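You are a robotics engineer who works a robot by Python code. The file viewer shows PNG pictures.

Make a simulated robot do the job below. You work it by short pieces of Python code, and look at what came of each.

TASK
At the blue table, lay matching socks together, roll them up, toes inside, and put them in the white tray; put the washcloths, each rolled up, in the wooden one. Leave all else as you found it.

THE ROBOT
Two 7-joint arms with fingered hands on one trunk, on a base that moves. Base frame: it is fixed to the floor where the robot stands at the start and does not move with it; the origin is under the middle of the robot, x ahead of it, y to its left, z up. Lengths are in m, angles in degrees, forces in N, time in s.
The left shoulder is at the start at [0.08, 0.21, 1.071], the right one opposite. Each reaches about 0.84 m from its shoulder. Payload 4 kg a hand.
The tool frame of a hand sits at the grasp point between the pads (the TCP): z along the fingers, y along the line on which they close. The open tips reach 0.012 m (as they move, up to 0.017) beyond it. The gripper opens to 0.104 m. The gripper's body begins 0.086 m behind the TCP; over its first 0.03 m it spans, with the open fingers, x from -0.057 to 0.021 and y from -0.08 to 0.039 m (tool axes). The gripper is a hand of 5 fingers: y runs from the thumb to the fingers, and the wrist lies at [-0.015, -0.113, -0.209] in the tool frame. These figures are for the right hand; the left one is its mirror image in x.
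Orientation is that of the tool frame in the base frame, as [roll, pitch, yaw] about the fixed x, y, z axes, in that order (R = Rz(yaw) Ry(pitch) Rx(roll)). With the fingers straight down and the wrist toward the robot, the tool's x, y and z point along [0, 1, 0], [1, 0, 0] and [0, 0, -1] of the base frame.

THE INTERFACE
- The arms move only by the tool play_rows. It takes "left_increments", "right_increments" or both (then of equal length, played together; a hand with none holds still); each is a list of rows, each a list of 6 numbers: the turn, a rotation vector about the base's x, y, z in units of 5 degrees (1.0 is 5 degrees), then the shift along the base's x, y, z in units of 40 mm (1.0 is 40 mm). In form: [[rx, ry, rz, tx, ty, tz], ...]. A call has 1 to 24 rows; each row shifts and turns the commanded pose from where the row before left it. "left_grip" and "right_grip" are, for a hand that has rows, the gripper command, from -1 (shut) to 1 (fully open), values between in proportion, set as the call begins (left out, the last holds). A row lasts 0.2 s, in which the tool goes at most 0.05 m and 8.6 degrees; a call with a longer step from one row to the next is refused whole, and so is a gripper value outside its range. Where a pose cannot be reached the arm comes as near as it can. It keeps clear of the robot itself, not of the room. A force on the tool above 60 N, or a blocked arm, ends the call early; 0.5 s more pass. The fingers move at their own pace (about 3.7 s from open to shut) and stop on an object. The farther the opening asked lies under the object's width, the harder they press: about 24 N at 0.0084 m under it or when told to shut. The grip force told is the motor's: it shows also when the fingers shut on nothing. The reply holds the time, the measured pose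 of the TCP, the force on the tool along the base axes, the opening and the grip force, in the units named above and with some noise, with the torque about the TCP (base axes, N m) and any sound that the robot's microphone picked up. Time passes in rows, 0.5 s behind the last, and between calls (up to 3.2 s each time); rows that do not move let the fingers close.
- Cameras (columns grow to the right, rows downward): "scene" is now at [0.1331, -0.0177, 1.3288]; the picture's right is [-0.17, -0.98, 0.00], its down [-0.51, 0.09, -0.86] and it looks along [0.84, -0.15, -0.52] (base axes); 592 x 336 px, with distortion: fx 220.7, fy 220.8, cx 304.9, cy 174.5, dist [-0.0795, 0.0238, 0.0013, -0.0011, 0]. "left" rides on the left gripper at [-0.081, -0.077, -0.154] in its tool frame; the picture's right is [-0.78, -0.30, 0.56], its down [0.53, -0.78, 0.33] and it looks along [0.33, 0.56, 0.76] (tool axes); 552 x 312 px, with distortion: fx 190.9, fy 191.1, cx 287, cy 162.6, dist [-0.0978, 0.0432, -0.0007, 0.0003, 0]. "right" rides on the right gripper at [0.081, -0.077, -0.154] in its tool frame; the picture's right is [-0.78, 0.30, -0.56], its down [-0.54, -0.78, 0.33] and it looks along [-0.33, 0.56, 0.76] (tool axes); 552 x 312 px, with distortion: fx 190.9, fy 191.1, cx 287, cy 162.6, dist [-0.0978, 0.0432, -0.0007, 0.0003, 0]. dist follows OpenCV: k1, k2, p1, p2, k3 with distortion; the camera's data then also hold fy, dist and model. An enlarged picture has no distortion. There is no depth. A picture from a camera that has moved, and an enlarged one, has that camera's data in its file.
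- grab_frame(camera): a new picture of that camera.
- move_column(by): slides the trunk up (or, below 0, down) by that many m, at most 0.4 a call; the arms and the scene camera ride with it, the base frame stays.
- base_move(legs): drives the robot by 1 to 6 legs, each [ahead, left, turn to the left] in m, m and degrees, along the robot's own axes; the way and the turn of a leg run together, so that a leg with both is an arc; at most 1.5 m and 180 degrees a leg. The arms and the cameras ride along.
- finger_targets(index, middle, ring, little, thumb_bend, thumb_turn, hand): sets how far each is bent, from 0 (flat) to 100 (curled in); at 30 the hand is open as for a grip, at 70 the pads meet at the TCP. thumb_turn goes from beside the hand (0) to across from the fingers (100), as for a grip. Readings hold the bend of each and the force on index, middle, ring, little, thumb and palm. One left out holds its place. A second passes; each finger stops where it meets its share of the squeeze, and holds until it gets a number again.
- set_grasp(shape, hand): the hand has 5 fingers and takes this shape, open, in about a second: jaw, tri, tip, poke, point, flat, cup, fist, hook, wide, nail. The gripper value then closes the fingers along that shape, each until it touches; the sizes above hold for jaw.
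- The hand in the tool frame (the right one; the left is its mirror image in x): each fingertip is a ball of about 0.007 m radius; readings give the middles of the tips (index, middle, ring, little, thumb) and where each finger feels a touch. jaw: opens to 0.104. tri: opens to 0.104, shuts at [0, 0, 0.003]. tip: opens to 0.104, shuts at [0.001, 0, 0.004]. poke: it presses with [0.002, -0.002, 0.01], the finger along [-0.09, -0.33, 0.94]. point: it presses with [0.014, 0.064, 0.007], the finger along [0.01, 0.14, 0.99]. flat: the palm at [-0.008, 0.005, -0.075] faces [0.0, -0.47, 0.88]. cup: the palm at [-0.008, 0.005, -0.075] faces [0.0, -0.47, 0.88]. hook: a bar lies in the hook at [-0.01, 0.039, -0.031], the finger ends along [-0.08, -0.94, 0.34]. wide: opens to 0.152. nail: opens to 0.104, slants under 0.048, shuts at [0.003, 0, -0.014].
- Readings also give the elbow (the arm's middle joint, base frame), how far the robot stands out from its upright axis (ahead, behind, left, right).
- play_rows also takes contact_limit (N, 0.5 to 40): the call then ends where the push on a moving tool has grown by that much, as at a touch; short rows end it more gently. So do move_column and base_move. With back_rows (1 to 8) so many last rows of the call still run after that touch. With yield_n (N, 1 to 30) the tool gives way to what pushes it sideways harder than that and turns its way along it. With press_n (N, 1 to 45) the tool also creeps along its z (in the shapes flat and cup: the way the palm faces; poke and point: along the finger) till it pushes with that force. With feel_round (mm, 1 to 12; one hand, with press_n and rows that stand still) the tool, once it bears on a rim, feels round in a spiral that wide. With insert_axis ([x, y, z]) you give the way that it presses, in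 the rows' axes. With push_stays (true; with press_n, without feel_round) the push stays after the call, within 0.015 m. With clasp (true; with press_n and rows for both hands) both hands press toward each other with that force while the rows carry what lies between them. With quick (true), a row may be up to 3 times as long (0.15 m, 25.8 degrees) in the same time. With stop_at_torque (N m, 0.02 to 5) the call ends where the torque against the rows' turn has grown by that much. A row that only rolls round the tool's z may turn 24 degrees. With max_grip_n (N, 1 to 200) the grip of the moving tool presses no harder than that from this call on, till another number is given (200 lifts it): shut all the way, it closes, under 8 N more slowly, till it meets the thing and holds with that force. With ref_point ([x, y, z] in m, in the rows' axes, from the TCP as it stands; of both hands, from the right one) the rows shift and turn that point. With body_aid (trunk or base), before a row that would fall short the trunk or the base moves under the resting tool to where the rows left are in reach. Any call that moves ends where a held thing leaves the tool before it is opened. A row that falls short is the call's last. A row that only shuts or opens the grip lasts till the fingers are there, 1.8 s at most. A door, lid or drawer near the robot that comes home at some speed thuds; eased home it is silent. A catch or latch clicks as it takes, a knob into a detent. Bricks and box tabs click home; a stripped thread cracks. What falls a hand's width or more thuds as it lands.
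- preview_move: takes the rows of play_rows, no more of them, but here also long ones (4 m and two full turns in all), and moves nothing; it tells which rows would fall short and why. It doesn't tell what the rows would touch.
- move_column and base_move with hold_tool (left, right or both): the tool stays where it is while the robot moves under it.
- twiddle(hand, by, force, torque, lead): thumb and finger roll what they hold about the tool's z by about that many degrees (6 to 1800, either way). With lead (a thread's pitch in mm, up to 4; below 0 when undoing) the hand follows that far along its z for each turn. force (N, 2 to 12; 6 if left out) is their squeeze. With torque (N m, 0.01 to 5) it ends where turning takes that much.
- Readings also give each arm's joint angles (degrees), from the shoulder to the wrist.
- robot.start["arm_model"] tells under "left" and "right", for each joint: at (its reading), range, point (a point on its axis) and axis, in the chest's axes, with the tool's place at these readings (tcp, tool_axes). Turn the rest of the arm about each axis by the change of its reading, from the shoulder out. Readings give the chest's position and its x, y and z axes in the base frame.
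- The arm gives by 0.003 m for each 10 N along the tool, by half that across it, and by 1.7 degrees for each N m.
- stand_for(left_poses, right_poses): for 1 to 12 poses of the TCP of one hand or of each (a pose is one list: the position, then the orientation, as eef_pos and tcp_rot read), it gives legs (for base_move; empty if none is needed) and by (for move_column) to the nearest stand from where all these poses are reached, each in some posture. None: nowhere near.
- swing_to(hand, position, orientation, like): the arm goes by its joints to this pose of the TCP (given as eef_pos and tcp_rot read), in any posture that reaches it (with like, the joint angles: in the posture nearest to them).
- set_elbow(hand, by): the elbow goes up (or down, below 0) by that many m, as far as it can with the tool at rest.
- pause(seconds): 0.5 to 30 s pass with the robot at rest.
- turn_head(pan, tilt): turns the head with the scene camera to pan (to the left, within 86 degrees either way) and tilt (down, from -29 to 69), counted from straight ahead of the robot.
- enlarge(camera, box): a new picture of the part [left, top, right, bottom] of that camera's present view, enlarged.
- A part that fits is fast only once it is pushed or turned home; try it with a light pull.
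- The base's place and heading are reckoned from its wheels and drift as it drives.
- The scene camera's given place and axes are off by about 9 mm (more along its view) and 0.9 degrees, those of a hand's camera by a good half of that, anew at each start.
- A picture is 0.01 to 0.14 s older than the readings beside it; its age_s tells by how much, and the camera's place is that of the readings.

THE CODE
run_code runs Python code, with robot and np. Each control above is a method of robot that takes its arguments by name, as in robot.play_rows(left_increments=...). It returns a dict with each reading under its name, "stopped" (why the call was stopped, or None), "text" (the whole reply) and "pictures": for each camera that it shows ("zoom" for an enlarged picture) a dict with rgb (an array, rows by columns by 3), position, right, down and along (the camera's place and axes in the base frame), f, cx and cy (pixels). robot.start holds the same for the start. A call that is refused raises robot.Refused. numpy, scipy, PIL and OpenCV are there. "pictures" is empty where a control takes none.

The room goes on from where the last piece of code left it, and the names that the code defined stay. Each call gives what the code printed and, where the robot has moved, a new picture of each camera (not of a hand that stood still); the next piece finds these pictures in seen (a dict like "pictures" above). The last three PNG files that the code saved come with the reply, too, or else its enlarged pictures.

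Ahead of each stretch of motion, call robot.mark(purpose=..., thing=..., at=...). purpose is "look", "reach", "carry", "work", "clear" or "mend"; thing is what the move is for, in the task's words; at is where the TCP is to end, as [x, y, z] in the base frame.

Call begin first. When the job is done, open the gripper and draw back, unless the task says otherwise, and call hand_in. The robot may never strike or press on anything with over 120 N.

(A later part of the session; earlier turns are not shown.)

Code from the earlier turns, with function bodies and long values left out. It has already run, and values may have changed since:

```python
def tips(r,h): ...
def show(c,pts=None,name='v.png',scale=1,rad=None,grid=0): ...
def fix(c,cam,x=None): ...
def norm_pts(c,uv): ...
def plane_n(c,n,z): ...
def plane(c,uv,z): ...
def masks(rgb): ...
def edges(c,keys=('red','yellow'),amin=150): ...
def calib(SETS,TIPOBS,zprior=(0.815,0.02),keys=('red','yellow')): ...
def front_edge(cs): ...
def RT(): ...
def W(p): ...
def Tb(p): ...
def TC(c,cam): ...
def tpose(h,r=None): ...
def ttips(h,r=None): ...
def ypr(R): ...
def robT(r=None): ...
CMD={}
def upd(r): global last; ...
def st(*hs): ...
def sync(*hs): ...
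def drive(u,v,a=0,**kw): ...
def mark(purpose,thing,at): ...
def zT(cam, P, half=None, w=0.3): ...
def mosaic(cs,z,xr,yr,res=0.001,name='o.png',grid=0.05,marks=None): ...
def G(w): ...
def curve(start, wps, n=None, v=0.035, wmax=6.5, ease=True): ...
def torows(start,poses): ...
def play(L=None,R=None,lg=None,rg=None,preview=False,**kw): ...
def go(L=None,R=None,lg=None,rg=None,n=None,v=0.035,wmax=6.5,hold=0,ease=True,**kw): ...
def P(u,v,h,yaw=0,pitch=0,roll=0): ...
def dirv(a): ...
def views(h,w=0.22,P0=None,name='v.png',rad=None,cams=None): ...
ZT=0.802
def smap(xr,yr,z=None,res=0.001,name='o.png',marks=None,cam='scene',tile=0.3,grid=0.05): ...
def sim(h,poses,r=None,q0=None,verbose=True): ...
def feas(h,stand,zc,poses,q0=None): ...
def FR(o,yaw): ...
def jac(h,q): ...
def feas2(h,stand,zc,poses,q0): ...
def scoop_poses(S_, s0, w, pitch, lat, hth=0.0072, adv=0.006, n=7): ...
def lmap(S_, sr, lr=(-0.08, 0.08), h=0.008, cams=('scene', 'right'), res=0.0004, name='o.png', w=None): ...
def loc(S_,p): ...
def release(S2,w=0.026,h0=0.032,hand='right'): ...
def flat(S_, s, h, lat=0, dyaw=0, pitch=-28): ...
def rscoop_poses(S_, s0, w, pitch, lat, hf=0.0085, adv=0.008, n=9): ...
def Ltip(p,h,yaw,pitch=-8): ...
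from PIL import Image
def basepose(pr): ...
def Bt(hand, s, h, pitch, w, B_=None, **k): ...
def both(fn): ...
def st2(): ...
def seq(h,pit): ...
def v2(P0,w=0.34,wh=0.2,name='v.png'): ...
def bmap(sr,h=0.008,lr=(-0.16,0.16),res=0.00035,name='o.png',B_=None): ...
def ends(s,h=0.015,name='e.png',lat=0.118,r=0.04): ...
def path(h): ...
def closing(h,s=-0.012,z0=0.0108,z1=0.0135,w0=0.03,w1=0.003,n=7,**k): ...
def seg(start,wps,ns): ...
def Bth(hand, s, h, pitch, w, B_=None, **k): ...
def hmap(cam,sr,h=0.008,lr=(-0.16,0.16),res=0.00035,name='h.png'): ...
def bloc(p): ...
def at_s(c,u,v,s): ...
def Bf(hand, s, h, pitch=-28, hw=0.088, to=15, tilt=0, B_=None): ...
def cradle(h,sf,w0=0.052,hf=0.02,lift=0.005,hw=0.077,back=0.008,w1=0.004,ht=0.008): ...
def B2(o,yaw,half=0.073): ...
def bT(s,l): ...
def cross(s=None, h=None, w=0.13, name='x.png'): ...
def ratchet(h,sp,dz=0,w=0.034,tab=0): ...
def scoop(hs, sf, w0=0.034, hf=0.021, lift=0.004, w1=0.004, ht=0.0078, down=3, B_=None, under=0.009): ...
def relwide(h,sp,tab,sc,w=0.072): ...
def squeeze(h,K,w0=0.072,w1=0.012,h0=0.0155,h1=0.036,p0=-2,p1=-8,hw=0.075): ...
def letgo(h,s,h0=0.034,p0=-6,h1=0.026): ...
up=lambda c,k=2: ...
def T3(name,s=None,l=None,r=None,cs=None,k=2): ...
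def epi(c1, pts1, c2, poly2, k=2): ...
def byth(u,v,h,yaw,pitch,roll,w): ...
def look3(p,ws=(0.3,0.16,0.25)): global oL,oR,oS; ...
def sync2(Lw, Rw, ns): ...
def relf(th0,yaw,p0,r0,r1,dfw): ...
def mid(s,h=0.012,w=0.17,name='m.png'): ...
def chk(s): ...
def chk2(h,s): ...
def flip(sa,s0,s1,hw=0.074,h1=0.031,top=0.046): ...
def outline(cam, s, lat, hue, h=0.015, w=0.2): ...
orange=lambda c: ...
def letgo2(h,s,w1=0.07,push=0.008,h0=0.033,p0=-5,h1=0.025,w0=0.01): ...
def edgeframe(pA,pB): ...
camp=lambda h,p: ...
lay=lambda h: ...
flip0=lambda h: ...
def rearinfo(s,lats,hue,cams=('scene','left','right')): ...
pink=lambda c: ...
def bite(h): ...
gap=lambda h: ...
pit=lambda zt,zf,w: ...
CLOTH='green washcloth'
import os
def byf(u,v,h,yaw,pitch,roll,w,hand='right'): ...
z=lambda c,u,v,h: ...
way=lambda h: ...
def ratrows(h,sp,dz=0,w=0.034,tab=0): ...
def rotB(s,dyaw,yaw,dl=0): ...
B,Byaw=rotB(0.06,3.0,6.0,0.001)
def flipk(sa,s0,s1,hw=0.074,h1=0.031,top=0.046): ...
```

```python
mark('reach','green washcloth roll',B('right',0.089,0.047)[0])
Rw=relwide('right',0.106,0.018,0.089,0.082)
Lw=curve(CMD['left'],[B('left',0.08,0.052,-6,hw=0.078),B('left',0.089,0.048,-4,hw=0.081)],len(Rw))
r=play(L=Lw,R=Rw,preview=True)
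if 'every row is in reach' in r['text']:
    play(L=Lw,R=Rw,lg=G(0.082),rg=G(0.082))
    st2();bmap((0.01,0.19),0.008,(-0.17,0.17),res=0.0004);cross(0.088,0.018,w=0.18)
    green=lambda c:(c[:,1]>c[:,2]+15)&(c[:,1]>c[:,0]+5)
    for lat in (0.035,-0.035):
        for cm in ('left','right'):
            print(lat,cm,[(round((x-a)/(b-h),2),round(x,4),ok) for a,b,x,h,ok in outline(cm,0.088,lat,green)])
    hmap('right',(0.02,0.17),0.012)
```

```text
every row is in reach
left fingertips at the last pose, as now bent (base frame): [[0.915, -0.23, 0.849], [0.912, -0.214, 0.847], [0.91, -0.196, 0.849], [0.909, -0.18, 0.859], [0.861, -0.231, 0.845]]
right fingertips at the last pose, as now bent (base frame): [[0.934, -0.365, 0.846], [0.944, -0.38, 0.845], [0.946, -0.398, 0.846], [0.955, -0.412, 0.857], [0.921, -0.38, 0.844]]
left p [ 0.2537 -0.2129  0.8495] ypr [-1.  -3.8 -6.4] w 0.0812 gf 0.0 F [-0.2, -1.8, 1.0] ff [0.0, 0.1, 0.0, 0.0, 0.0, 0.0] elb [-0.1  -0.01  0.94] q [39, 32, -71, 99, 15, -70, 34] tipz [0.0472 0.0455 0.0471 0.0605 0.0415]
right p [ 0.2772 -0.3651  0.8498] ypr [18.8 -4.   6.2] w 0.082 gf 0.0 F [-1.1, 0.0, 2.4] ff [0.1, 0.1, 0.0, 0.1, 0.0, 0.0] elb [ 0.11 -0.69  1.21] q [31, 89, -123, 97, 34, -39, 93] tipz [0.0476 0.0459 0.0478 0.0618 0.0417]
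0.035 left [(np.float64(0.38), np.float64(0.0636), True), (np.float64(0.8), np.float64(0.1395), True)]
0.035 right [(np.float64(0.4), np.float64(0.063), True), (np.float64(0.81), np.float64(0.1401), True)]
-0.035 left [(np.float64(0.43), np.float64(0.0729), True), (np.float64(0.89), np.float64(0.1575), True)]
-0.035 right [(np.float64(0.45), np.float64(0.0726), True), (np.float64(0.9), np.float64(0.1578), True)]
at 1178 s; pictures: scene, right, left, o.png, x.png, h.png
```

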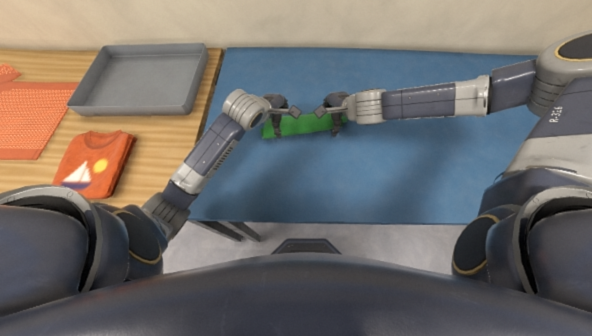

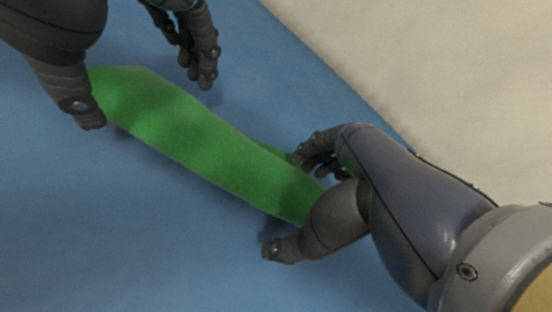

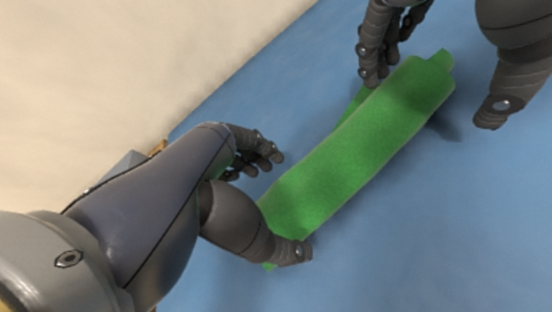

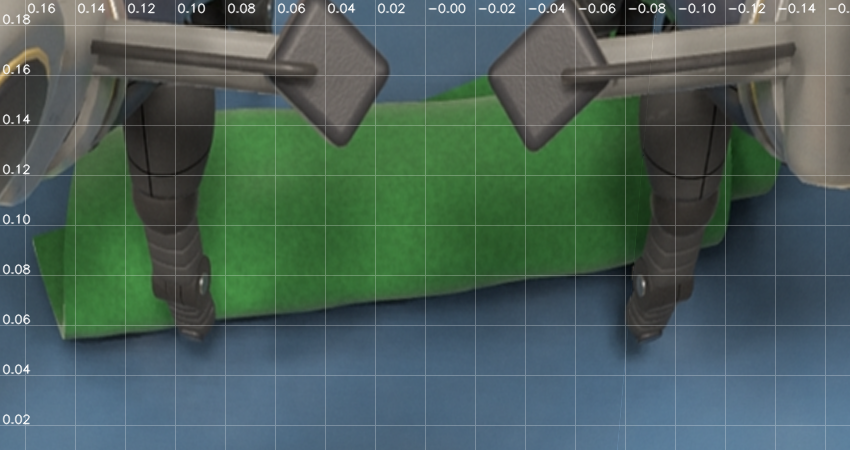

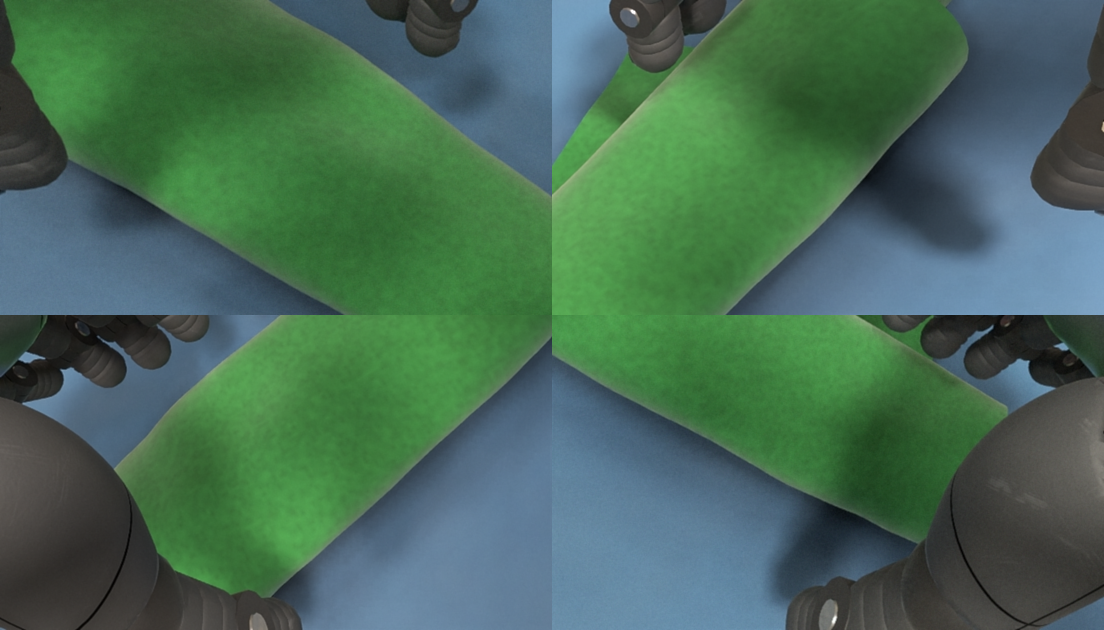

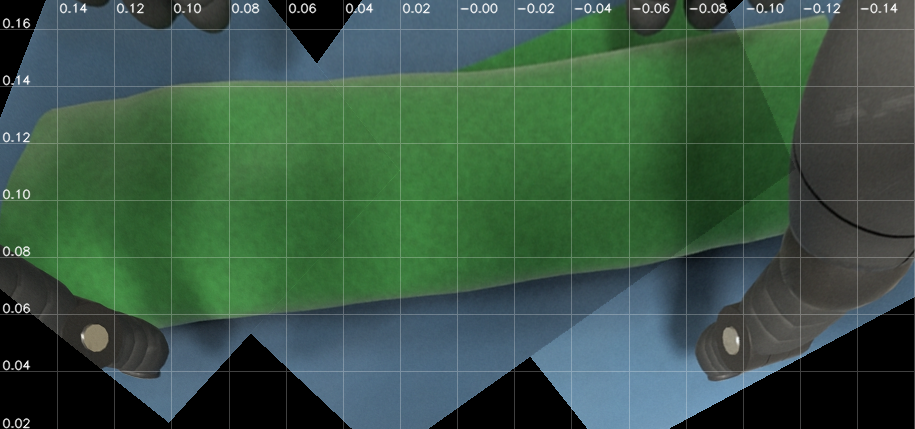

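```python
o=(B('left',0.101,0)[0]+B('right',0.101,0)[0])/2+0.008*dirv(Byaw+90)
K=B2((o[0],o[1]),Byaw+7,half=0.075)
Lw=[K('left',0,0.036,-3),K('left',0,0.0145,-2)];Rw=[K('right',0.001,0.042,-3),K('right',0.001,0.0145,-2)]
k=sync2(Lw,Rw,[3,3]);r=play(**k,preview=True)
for h,K_ in (('left','L'),('right','R')):
    q,e,a,pts=sim(h,k[K_]+squeeze(h,K,w0=0.082,w1=0.011,h0=0.0145,h1=0.031),verbose=False)[-1];print(q.round(),e,a)
if 'every row is in reach' in r['text']:
    mark('reach','green washcloth roll',K('right',0,0.0145)[0]);play(**k);st2();cross(w=0.2,name='x0.png')
```

```text
every row is in reach
left fingertips at the last pose, as now bent (base frame): [[0.937, -0.22, 0.815], [0.934, -0.203, 0.813], [0.93, -0.186, 0.815], [0.926, -0.17, 0.828], [0.843, -0.238, 0.812]]
right fingertips at the last pose, as now bent (base frame): [[0.988, -0.329, 0.816], [0.998, -0.342, 0.814], [1.008, -0.357, 0.816], [1.018, -0.37, 0.829], [0.912, -0.388, 0.813]]
[ 39.  27. -73.  98.   2. -66.  42.] 1.8807461564753714e-08 3.4999296831574168e-06
[  31.   85. -123.   90.   28.  -31.   87.] 4.390681574433738e-08 1.5336934604615657e-05
left p [ 0.256  -0.2114  0.8161] ypr [ 6.1 -2.  -7. ] w 0.0813 gf 0.0 F [-0.3, 0.1, 0.5] ff [0.0, 0.1, 0.0, 0.0, 0.0, 0.0] elb [-0.11 -0.02  0.94] q [37, 30, -72, 94, 9, -68, 42] tipz [0.0127 0.0104 0.0119 0.0252 0.0096]
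right p [ 0.2976 -0.3548  0.8172] ypr [25.9 -2.   6.6] w 0.082 gf 0.0 F [-1.5, -0.3, 1.4] ff [0.0, 0.0, 0.0, 0.0, 0.0, 0.1] elb [ 0.13 -0.67  1.2 ] q [26, 88, -128, 86, 41, -26, 83] tipz [0.0134 0.0115 0.0133 0.0272 0.0108]
at 1181 s; pictures: scene, right, left, x0.png
```

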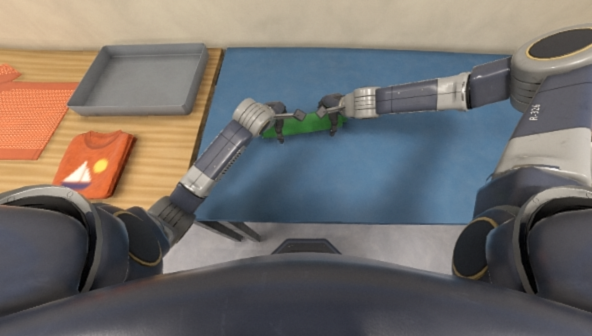

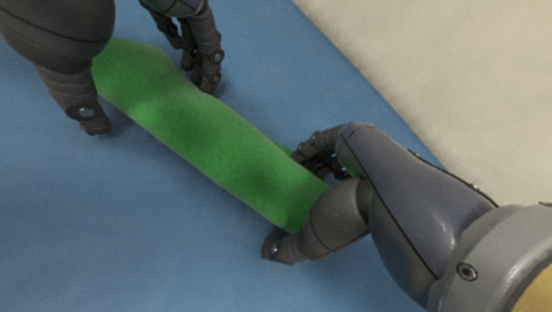

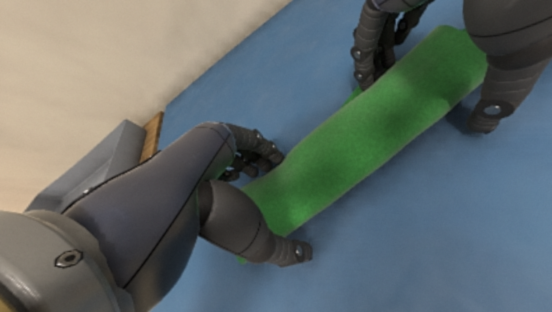

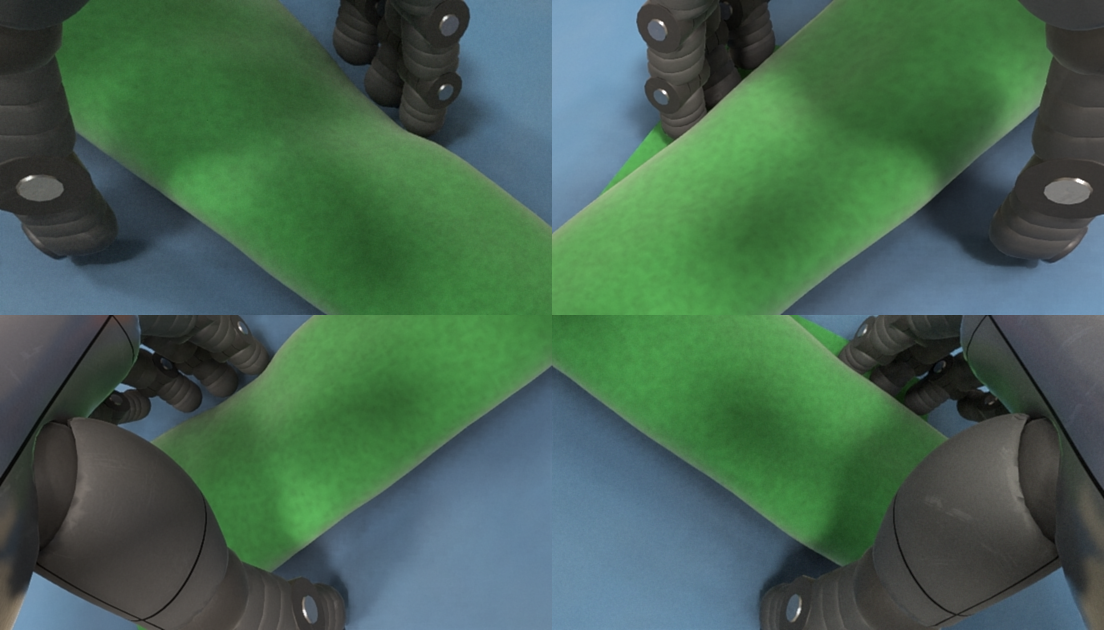

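```python
mark('carry','green washcloth roll',K('right',0.03,0.16)[0])
k=both(lambda h:squeeze(h,K,w0=0.082,w1=0.011,h0=0.0145,h1=0.031))
play(**k,lg=G(0.011),rg=G(0.011),max_grip_n=8)
st2();print(gap('left'),gap('right'));cross(w=0.17)
Bk=B;B=K;ends(0.0,0.035,lat=0.128,r=0.05);bmap((-0.07,0.12),0.012,(-0.18,0.18),res=0.0005)
```

```text
left p [ 0.2569 -0.2112  0.833 ] ypr [ 5.9 -7.9 -5.6] w 0.009 gf 0.5 F [0.8, -0.7, -1.5] ff [0.0, 0.1, 0.0, 0.0, 0.0, 0.0] elb [-0.12 -0.03  0.93] q [40, 27, -74, 98, 2, -66, 43] tipz [0.0279 0.0273 0.0279 0.0389 0.0247]
right p [ 0.297  -0.3548  0.8337] ypr [26.  -7.8  5.5] w 0.006 gf 0.4 F [-1.0, -0.6, 0.8] ff [0.1, 0.0, 0.1, 0.1, 0.1, 0.0] elb [ 0.11 -0.69  1.19] q [31, 85, -123, 91, 27, -31, 88] tipz [0.0296 0.0274 0.0299 0.0404 0.0262]
0.0317 0.0265
at 1185 s; pictures: scene, right, left, x.png, e.png, o.png
```

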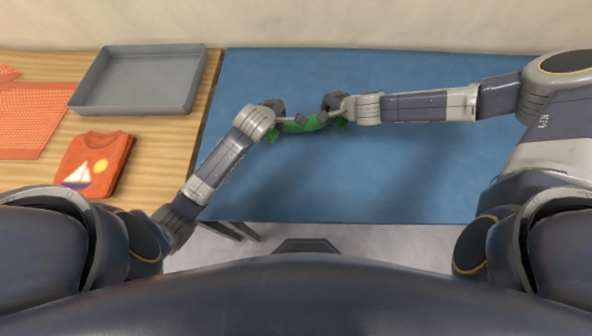

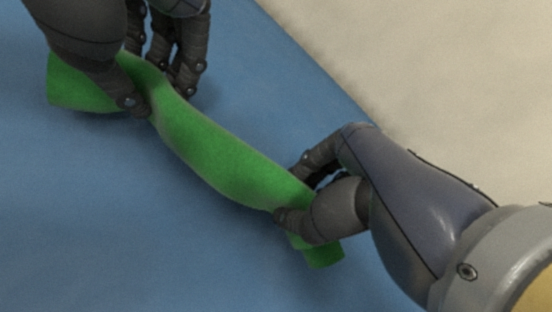

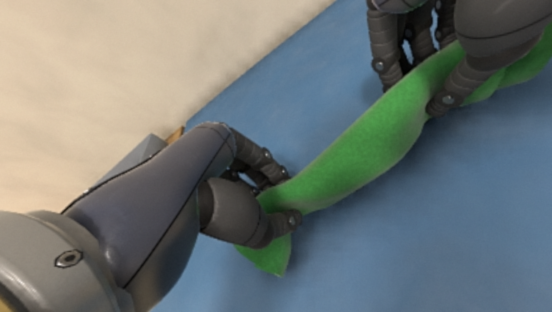

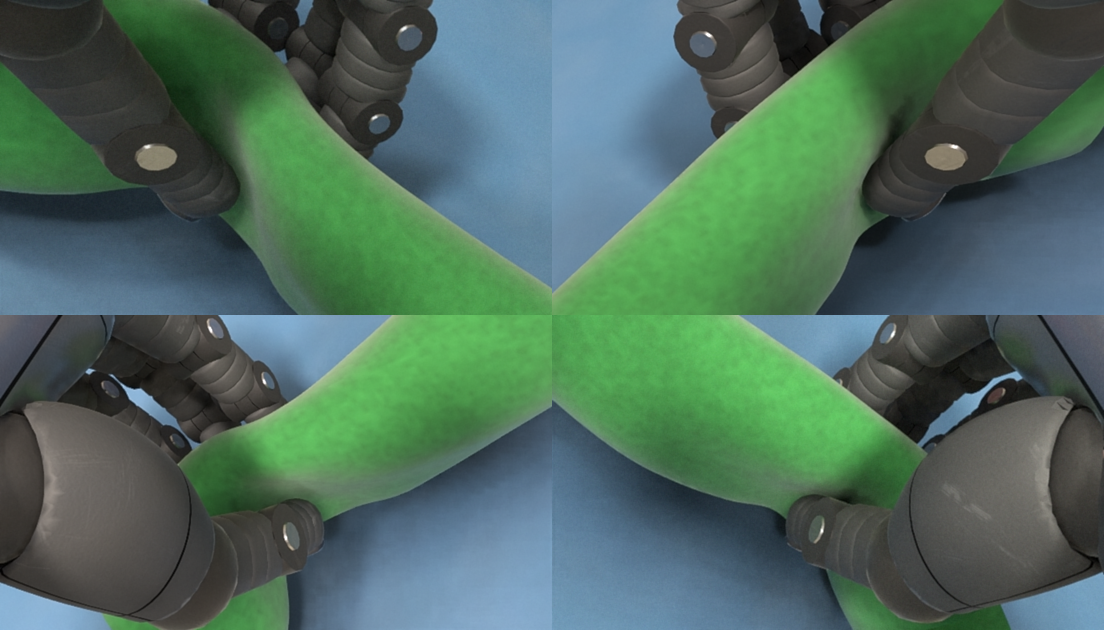

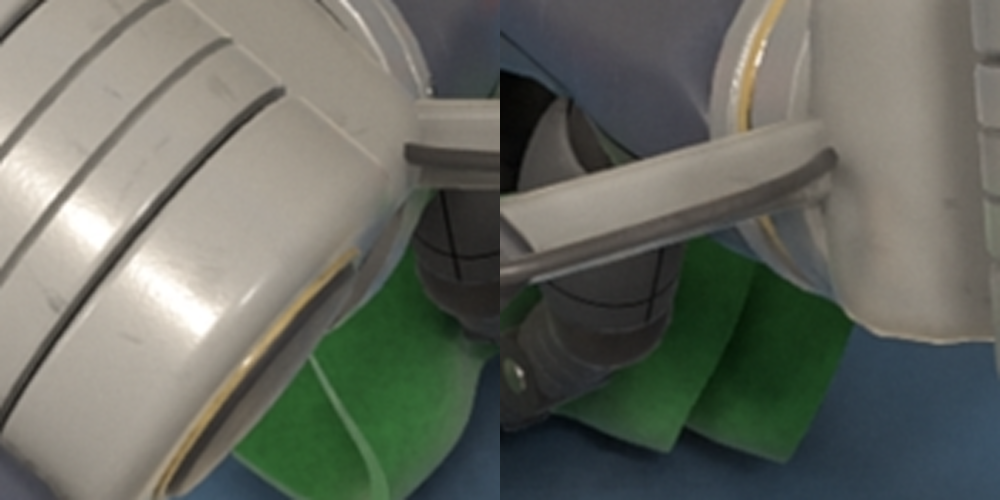

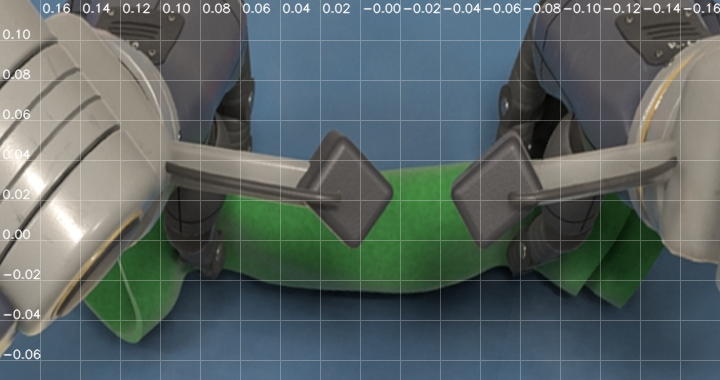

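```python
o=(K('left',0,0)[0]+K('right',0,0)[0])/2
K1=B2((o[0]+0.008,o[1]-0.003),13,half=0.075);K2=B2((0.315,-0.292),6.6,half=0.075)
k=sync2([K1('left',0,0.09,-10),K2('left',0,0.175,-12)],[K1('right',0,0.09,-10),K2('right',0,0.175,-12)],[4,5])
r=play(**k,preview=True)
if 'every row is in reach' in r['text']:
    mark('carry','green washcloth roll',K2('right',0,0.175)[0]);play(**k);st2();print(gap('left'),gap('right'))
    B=K2;look3(K2('left',0,0.14,hw=0)[0],(0.45,0.34,0.34))
```

```text
every row is in reach
left fingertips at the last pose, as now bent (base frame): [[0.954, -0.23, 0.975], [0.952, -0.213, 0.973], [0.944, -0.198, 0.975], [0.939, -0.182, 0.986], [0.922, -0.228, 0.969]]
right fingertips at the last pose, as now bent (base frame): [[0.985, -0.36, 0.976], [0.993, -0.375, 0.974], [0.993, -0.393, 0.976], [0.999, -0.407, 0.987], [0.963, -0.375, 0.97]]
left p [ 0.3066 -0.2184  0.9777] ypr [ -3.8 -11.9  -5.1] w 0.0087 gf 0.9 F [-0.6, -1.1, -1.2] ff [0.0, 0.1, 0.1, 0.1, 0.0, 0.0] elb [-0.03  0.01  1.  ] q [28, 50, -60, 100, 24, -76, 36] tipz [0.1735 0.1716 0.1731 0.184  0.1676]
right p [ 0.3233 -0.3669  0.9784] ypr [ 17.  -11.8   4.9] w 0.0062 gf 0.3 F [-0.5, 0.9, 0.4] ff [0.0, 0.0, 0.0, 0.1, 0.0, 0.0] elb [ 0.09 -0.7   1.29] q [34, 106, -113, 100, 47, -40, 87] tipz [0.1749 0.1728 0.175  0.1853 0.1689]
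0.0305 0.0264
at 1188 s; pictures: scene, right, left, e.png, l.png, r.png
```

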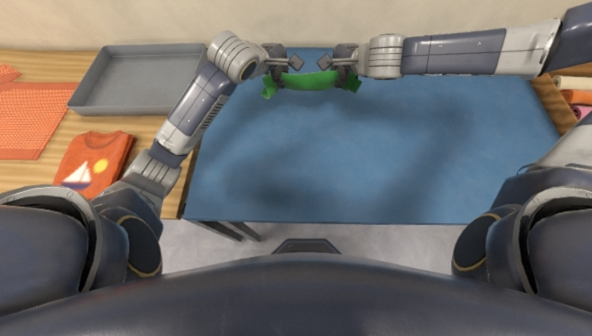

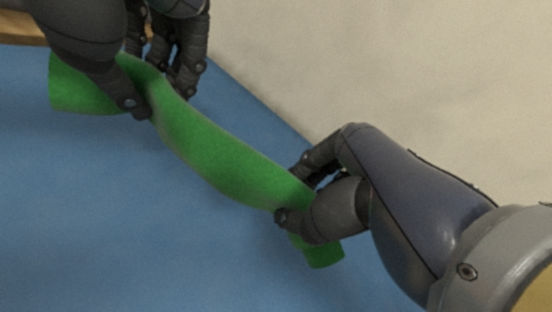

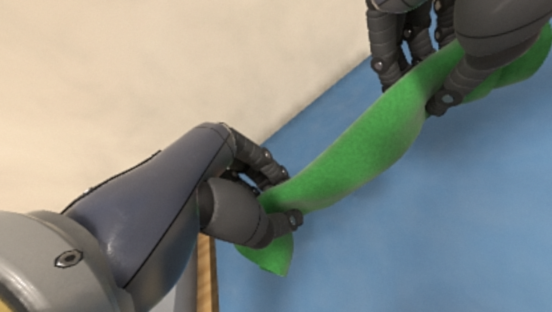

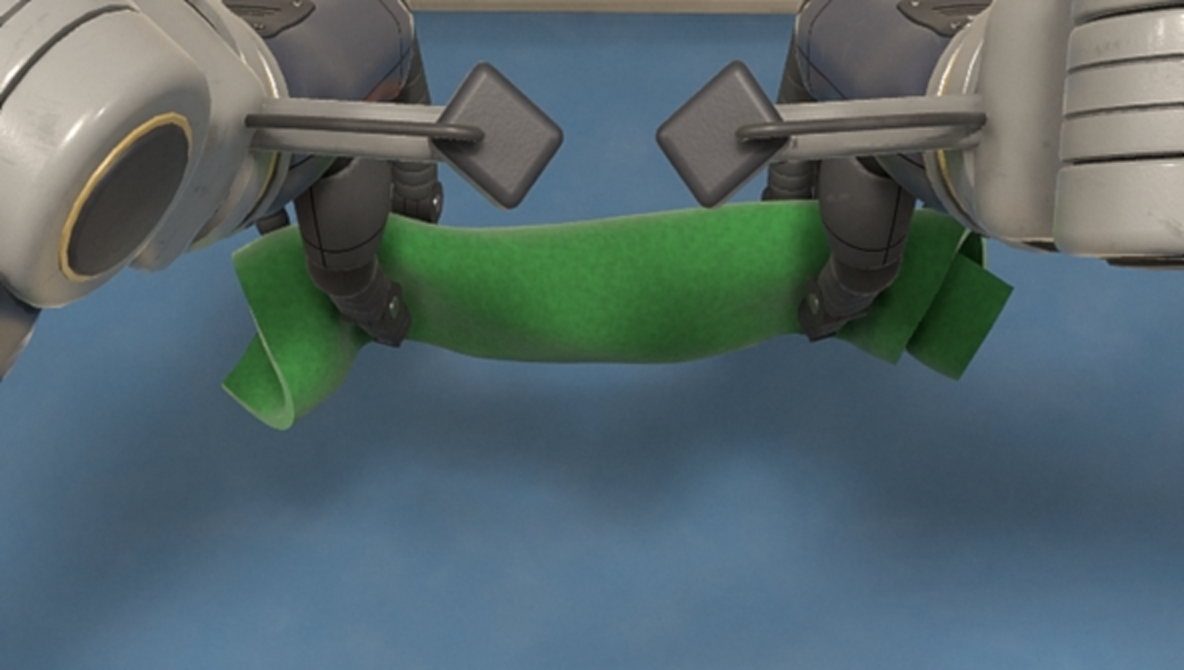

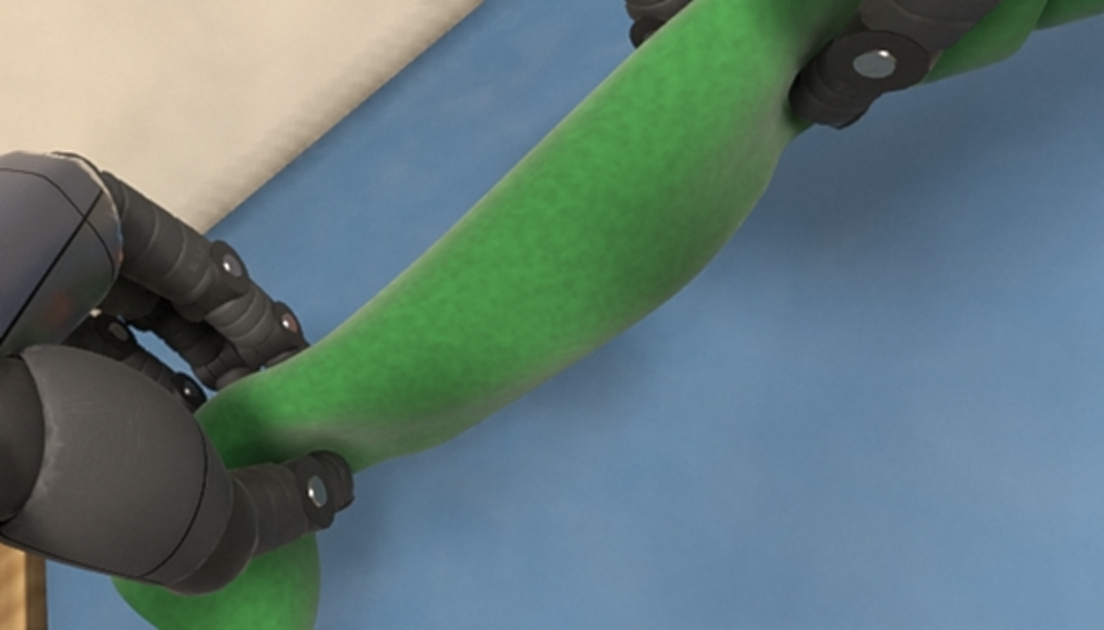

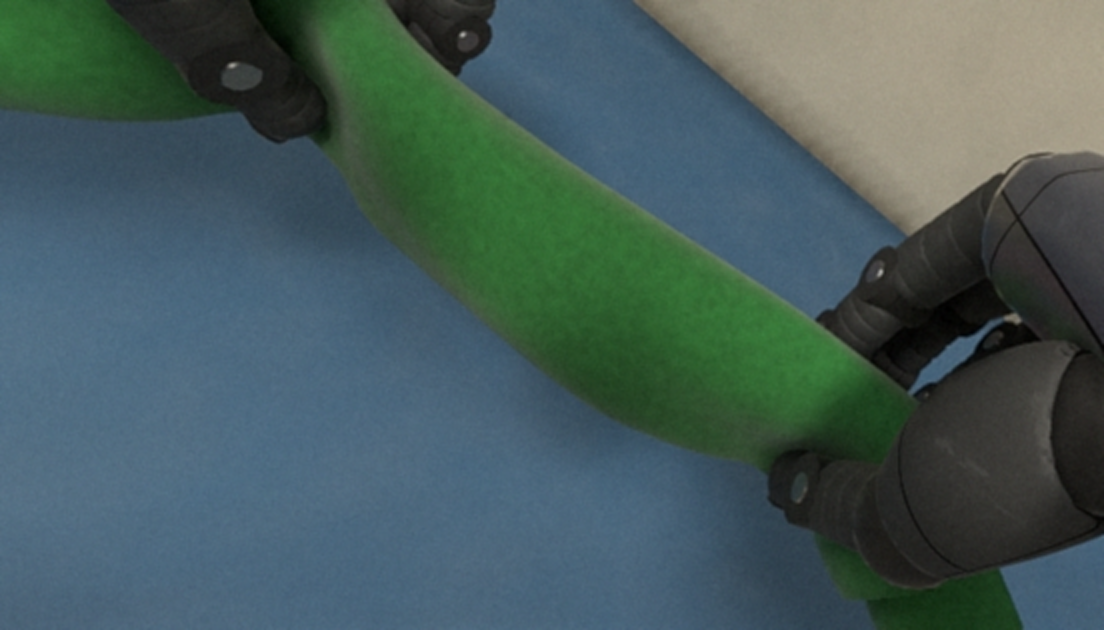

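```python
mark('carry','green washcloth roll',[0.39,-1.31,ZT+0.175])
drive(-0.18,-1.25,4.6)
st2();print(gap('left'),gap('right'));cross(w=0.25)
cs=smap((0.2,0.78),(-1.66,-1.08),z=ZT+0.06,res=0.0008)
```

```text
robot in T [-0.1713 -1.2777  5.6   ] took 6.1
left p [ 0.3912 -1.1536  0.9769] ypr [ -4.7 -12.   -5.1] w 0.0087 gf 0.8 F [-1.0, -2.0, -1.3] ff [0.0, 0.0, 0.0, 0.1, 0.0, 0.0] elb [ 0.06 -0.92  1.  ] q [28, 50, -60, 100, 24, -76, 36] tipz [0.1727 0.1709 0.1723 0.1832 0.1668]
right p [ 0.4051 -1.3018  0.9779] ypr [ 16.  -11.8   4.8] w 0.0062 gf 0.4 F [-0.7, 0.9, -0.3] ff [0.0, 0.1, 0.0, 0.1, 0.0, 0.0] elb [ 0.17 -1.65  1.25] q [36, 99, -106, 100, 46, -46, 80] tipz [0.1744 0.1723 0.1746 0.1849 0.1688]
0.0305 0.0262
at 1194 s; pictures: scene, right, left, x.png, o.png
```

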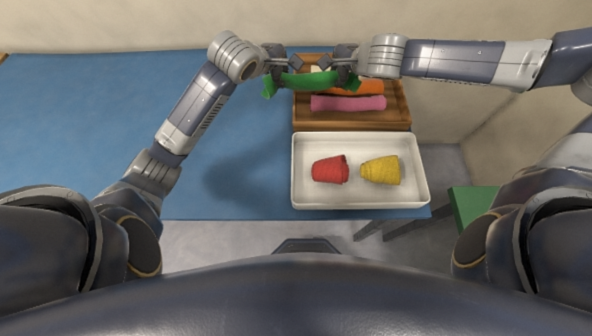

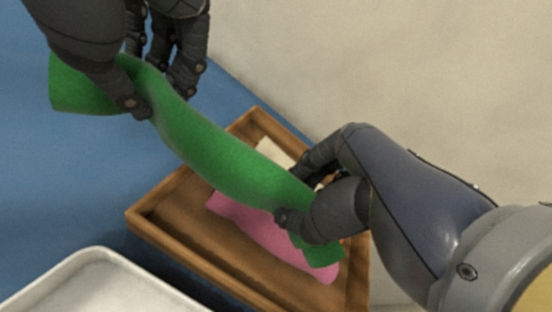

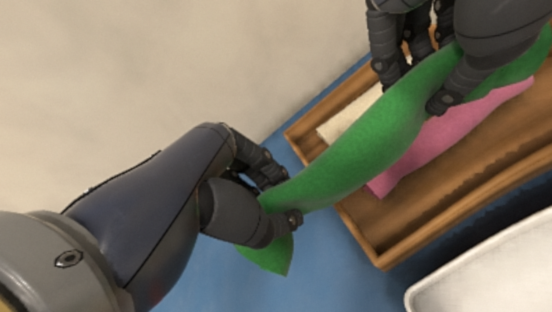

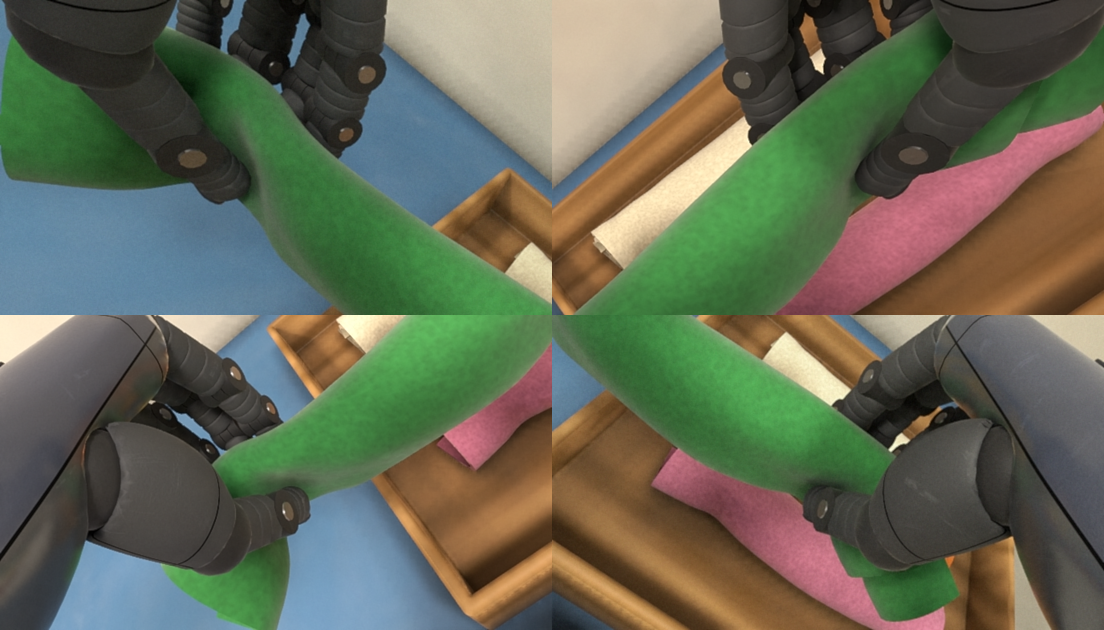

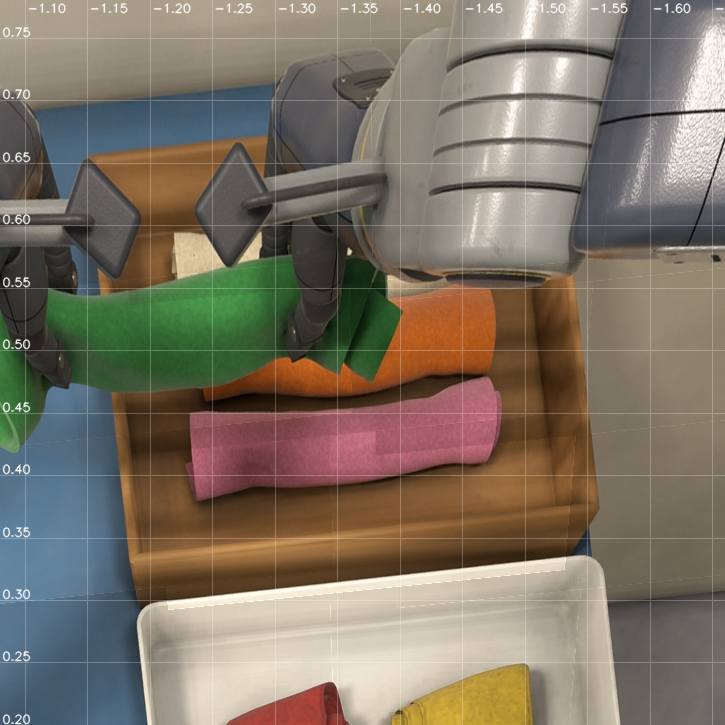

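```python
Wt=B2((0.5135,-1.353),6.2,half=0.075);B=Wt
ims=[]
for cam_ in ('left','right'):
    hmap(cam_,(-0.19,0.0),0.06,(-0.22,0.22),res=0.0005,name='t.png');ims.append(np.array(Image.open('t.png'))[...,:3])
Image.fromarray(np.vstack(ims)).save('h.png')
ims=[]
for cam_ in ('left','right'):
    hmap(cam_,(-0.19,0.0),0.018,(-0.22,0.22),res=0.0005,name='t.png');ims.append(np.array(Image.open('t.png'))[...,:3])
bmap((-0.19,0.0),0.018,(-0.22,0.22),res=0.0005,name='t.png');ims.append(np.array(Image.open('t.png'))[...,:3])
Image.fromarray(np.vstack(ims)).save('o.png');os.remove('t.png')
for h in ('left','right'): print(np.round(bloc(tpose(h)[0]),4))
```

```text
[-0.1     0.2115  0.1749]
[-0.1022  0.0626  0.1759]
at 1194 s; pictures: h.png, o.png
```

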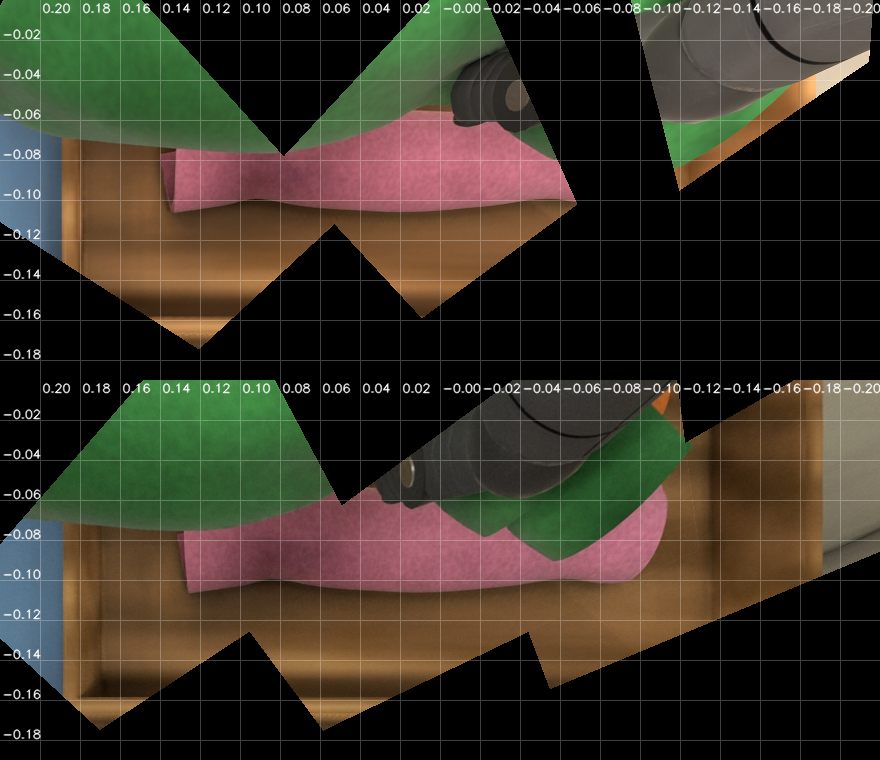

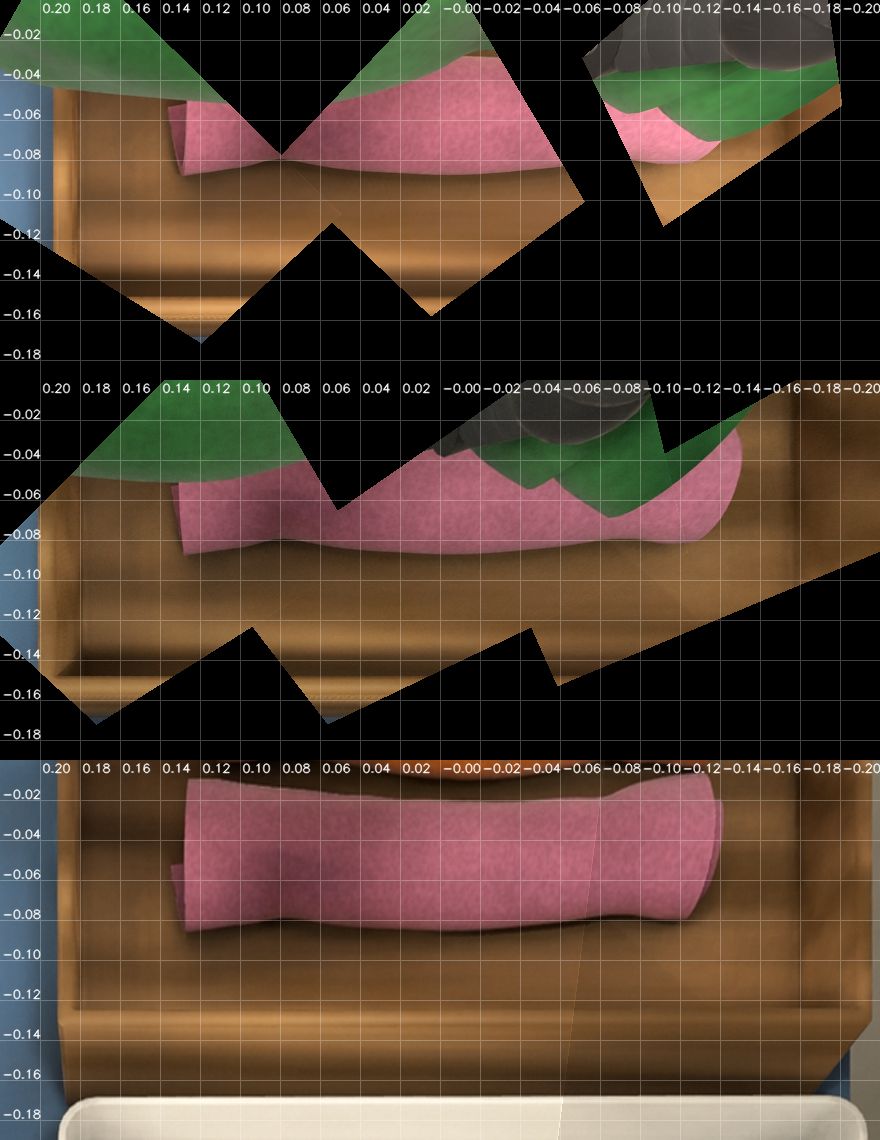

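```python
o=np.array([0.5135,-1.353,0])-0.005*dirv(96.2);Wt=B2((o[0],o[1]),6.2,half=0.075);B=Wt
way=lambda h:[Wt(h,-0.088,0.135,-12,to=12),Wt(h,-0.088,0.1,-12,to=14),Wt(h,-0.094,0.075,-11,to=14)]
rest=lambda h:[Wt(h,-0.103,0.055,-7,to=14),Wt(h,-0.109,0.04,-2,to=14),Wt(h,-0.111,0.032,2,to=14)]
r=play(**sync2(way('left')+rest('left'),way('right')+rest('right'),[6,3,2,2,2,2]),preview=True)
if 'every row is in reach' in r['text']:
    mark('carry','green washcloth roll',Wt('right',-0.111,0.032)[0]);play(**sync2(way('left'),way('right'),[6,3,3]))
    st2();print(gap('left'),gap('right'));cross(w=0.22);ends(-0.11,0.06,lat=0.125,r=0.07);bmap((-0.2,0.05),0.06,(-0.2,0.2),res=0.0005)
```

```text
every row is in reach
left fingertips at the last pose, as now bent (base frame): [[1.2, -1.283, 0.83], [1.199, -1.267, 0.827], [1.193, -1.25, 0.829], [1.193, -1.234, 0.84], [1.169, -1.28, 0.831]]
right fingertips at the last pose, as now bent (base frame): [[1.232, -1.412, 0.83], [1.24, -1.426, 0.827], [1.243, -1.445, 0.83], [1.251, -1.458, 0.84], [1.212, -1.431, 0.83]]
left p [ 0.4124 -1.2935  0.8768] ypr [ -7.8 -11.   -4.3] w 0.0085 gf 0.6 F [1.6, -2.6, -0.2] ff [0.1, 0.0, 0.1, 0.0, 0.0, 0.0] elb [ 0.1  -1.    0.99] q [6, 48, -64, 78, 11, -64, 51] tipz [0.0723 0.0707 0.073  0.0837 0.067 ]
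right p [ 0.4287 -1.4424  0.877 ] ypr [ 20.3 -10.9   4.5] w 0.0062 gf 0.5 F [-0.3, 1.4, 0.9] ff [0.1, 0.0, 0.0, 0.0, 0.0, 0.0] elb [ 0.11 -1.72  1.19] q [55, 87, -116, 90, 48, -21, 54] tipz [0.0733 0.0713 0.0738 0.0842 0.0672]
0.0305 0.026600000000000002
at 1197 s; pictures: scene, right, left, x.png, e.png, o.png
```

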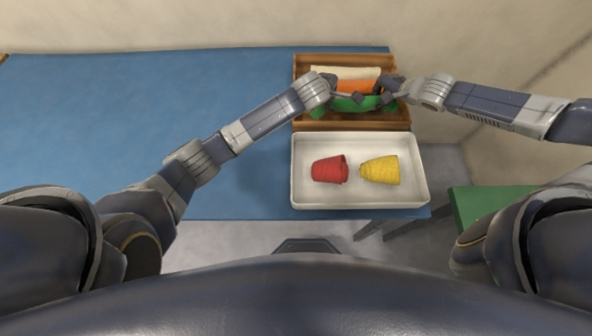

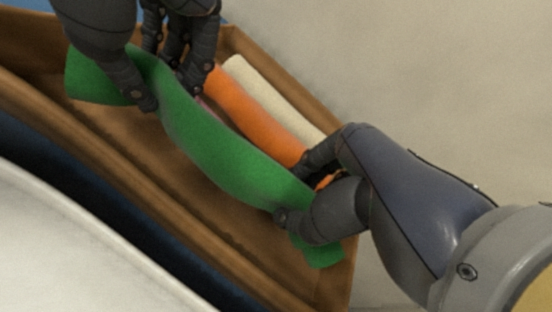

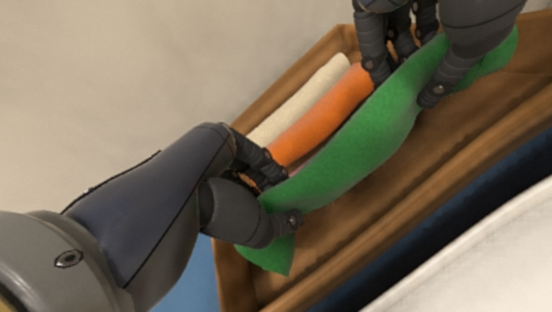

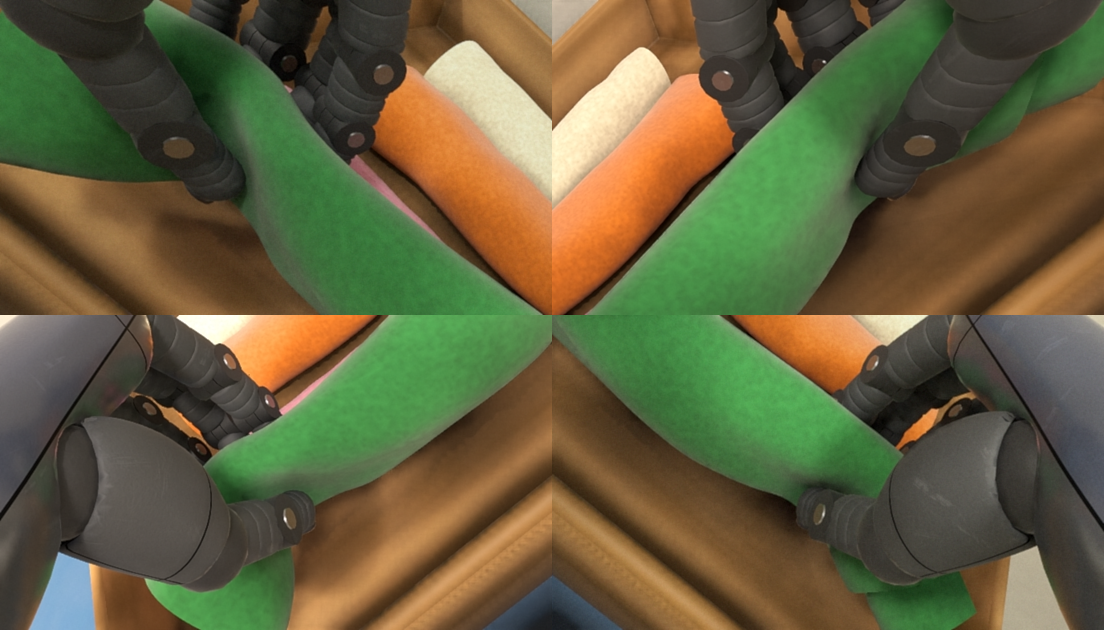

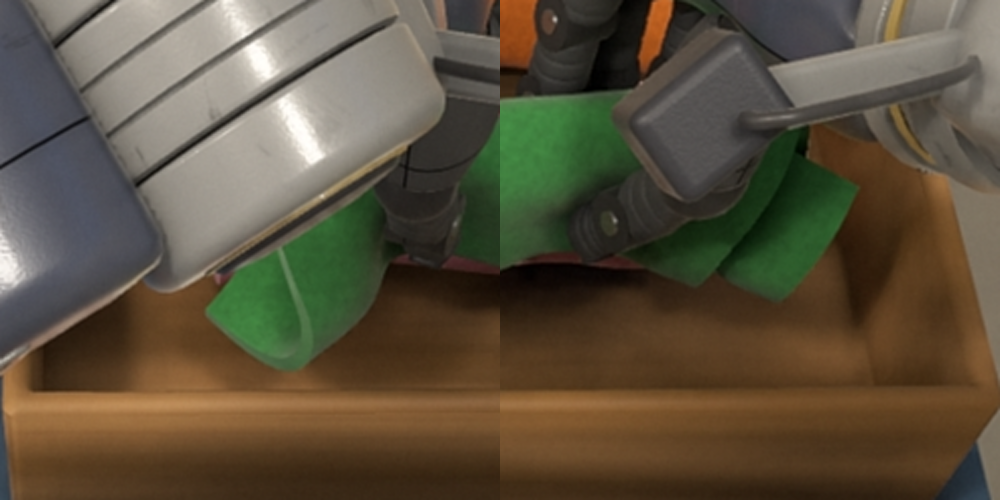

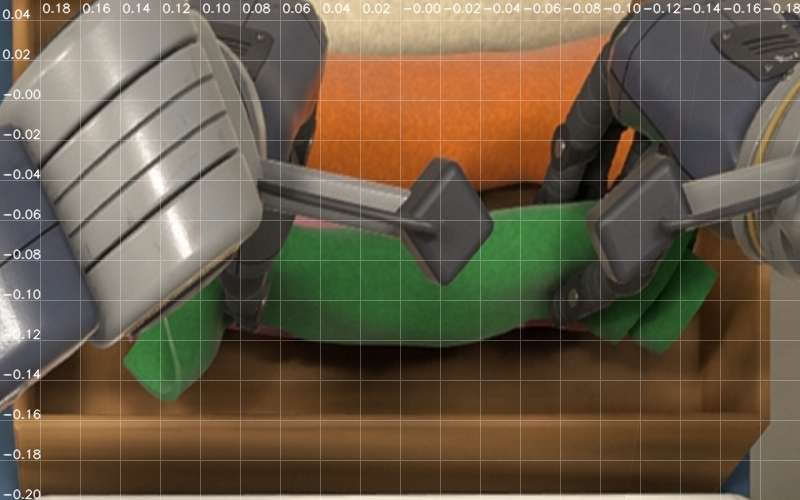

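```python
rest=lambda h:[Wt(h,-0.1,0.056,-9,to=14),Wt(h,-0.109,0.042,-4,to=14),Wt(h,-0.113,0.033,1,to=14)]
play(**sync2(rest('left'),rest('right'),[2,2,2]))
st2();print(gap('left'),gap('right'));cross(w=0.2);ends(-0.11,0.04,lat=0.125,r=0.07);bmap((-0.2,0.05),0.04,(-0.2,0.2),res=0.0005)
for h in ('left','right'): print([np.round(bloc(t),4) for t in ttips(h)])
```

```text
left p [ 0.393  -1.2953  0.8343] ypr [-7.7  0.8 -7.5] w 0.0084 gf 0.3 F [2.0, -2.1, 0.8] ff [0.0, 0.0, 0.0, 0.0, 0.0, 0.1] elb [ 0.1  -1.01  0.99] q [4, 48, -63, 71, 22, -65, 46] tipz [0.0278 0.0264 0.0284 0.0383 0.0287]
right p [ 0.4098 -1.445   0.8352] ypr [20.1  0.8  7.2] w 0.0062 gf 0.9 F [-2.3, 0.8, 1.6] ff [0.0, 0.1, 0.0, 0.1, 0.1, 0.1] elb [ 0.15 -1.68  1.23] q [46, 94, -129, 83, 80, -16, 38] tipz [0.03   0.0272 0.0292 0.0399 0.029 ]
0.0308 0.026600000000000002
[array([-0.1042,  0.0662,  0.0278]), array([-0.1015,  0.083 ,  0.0264]), array([-0.1044,  0.1009,  0.0284]), array([-0.1001,  0.1162,  0.0383]), array([-0.1339,  0.0776,  0.0287])]
[array([-0.1063, -0.0673,  0.03  ]), array([-0.1023, -0.0837,  0.0272]), array([-0.1054, -0.1025,  0.0292]), array([-0.0997, -0.1158,  0.0399]), array([-0.1307, -0.0792,  0.029 ])]
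at 1200 s; pictures: scene, right, left, x.png, e.png, o.png
```

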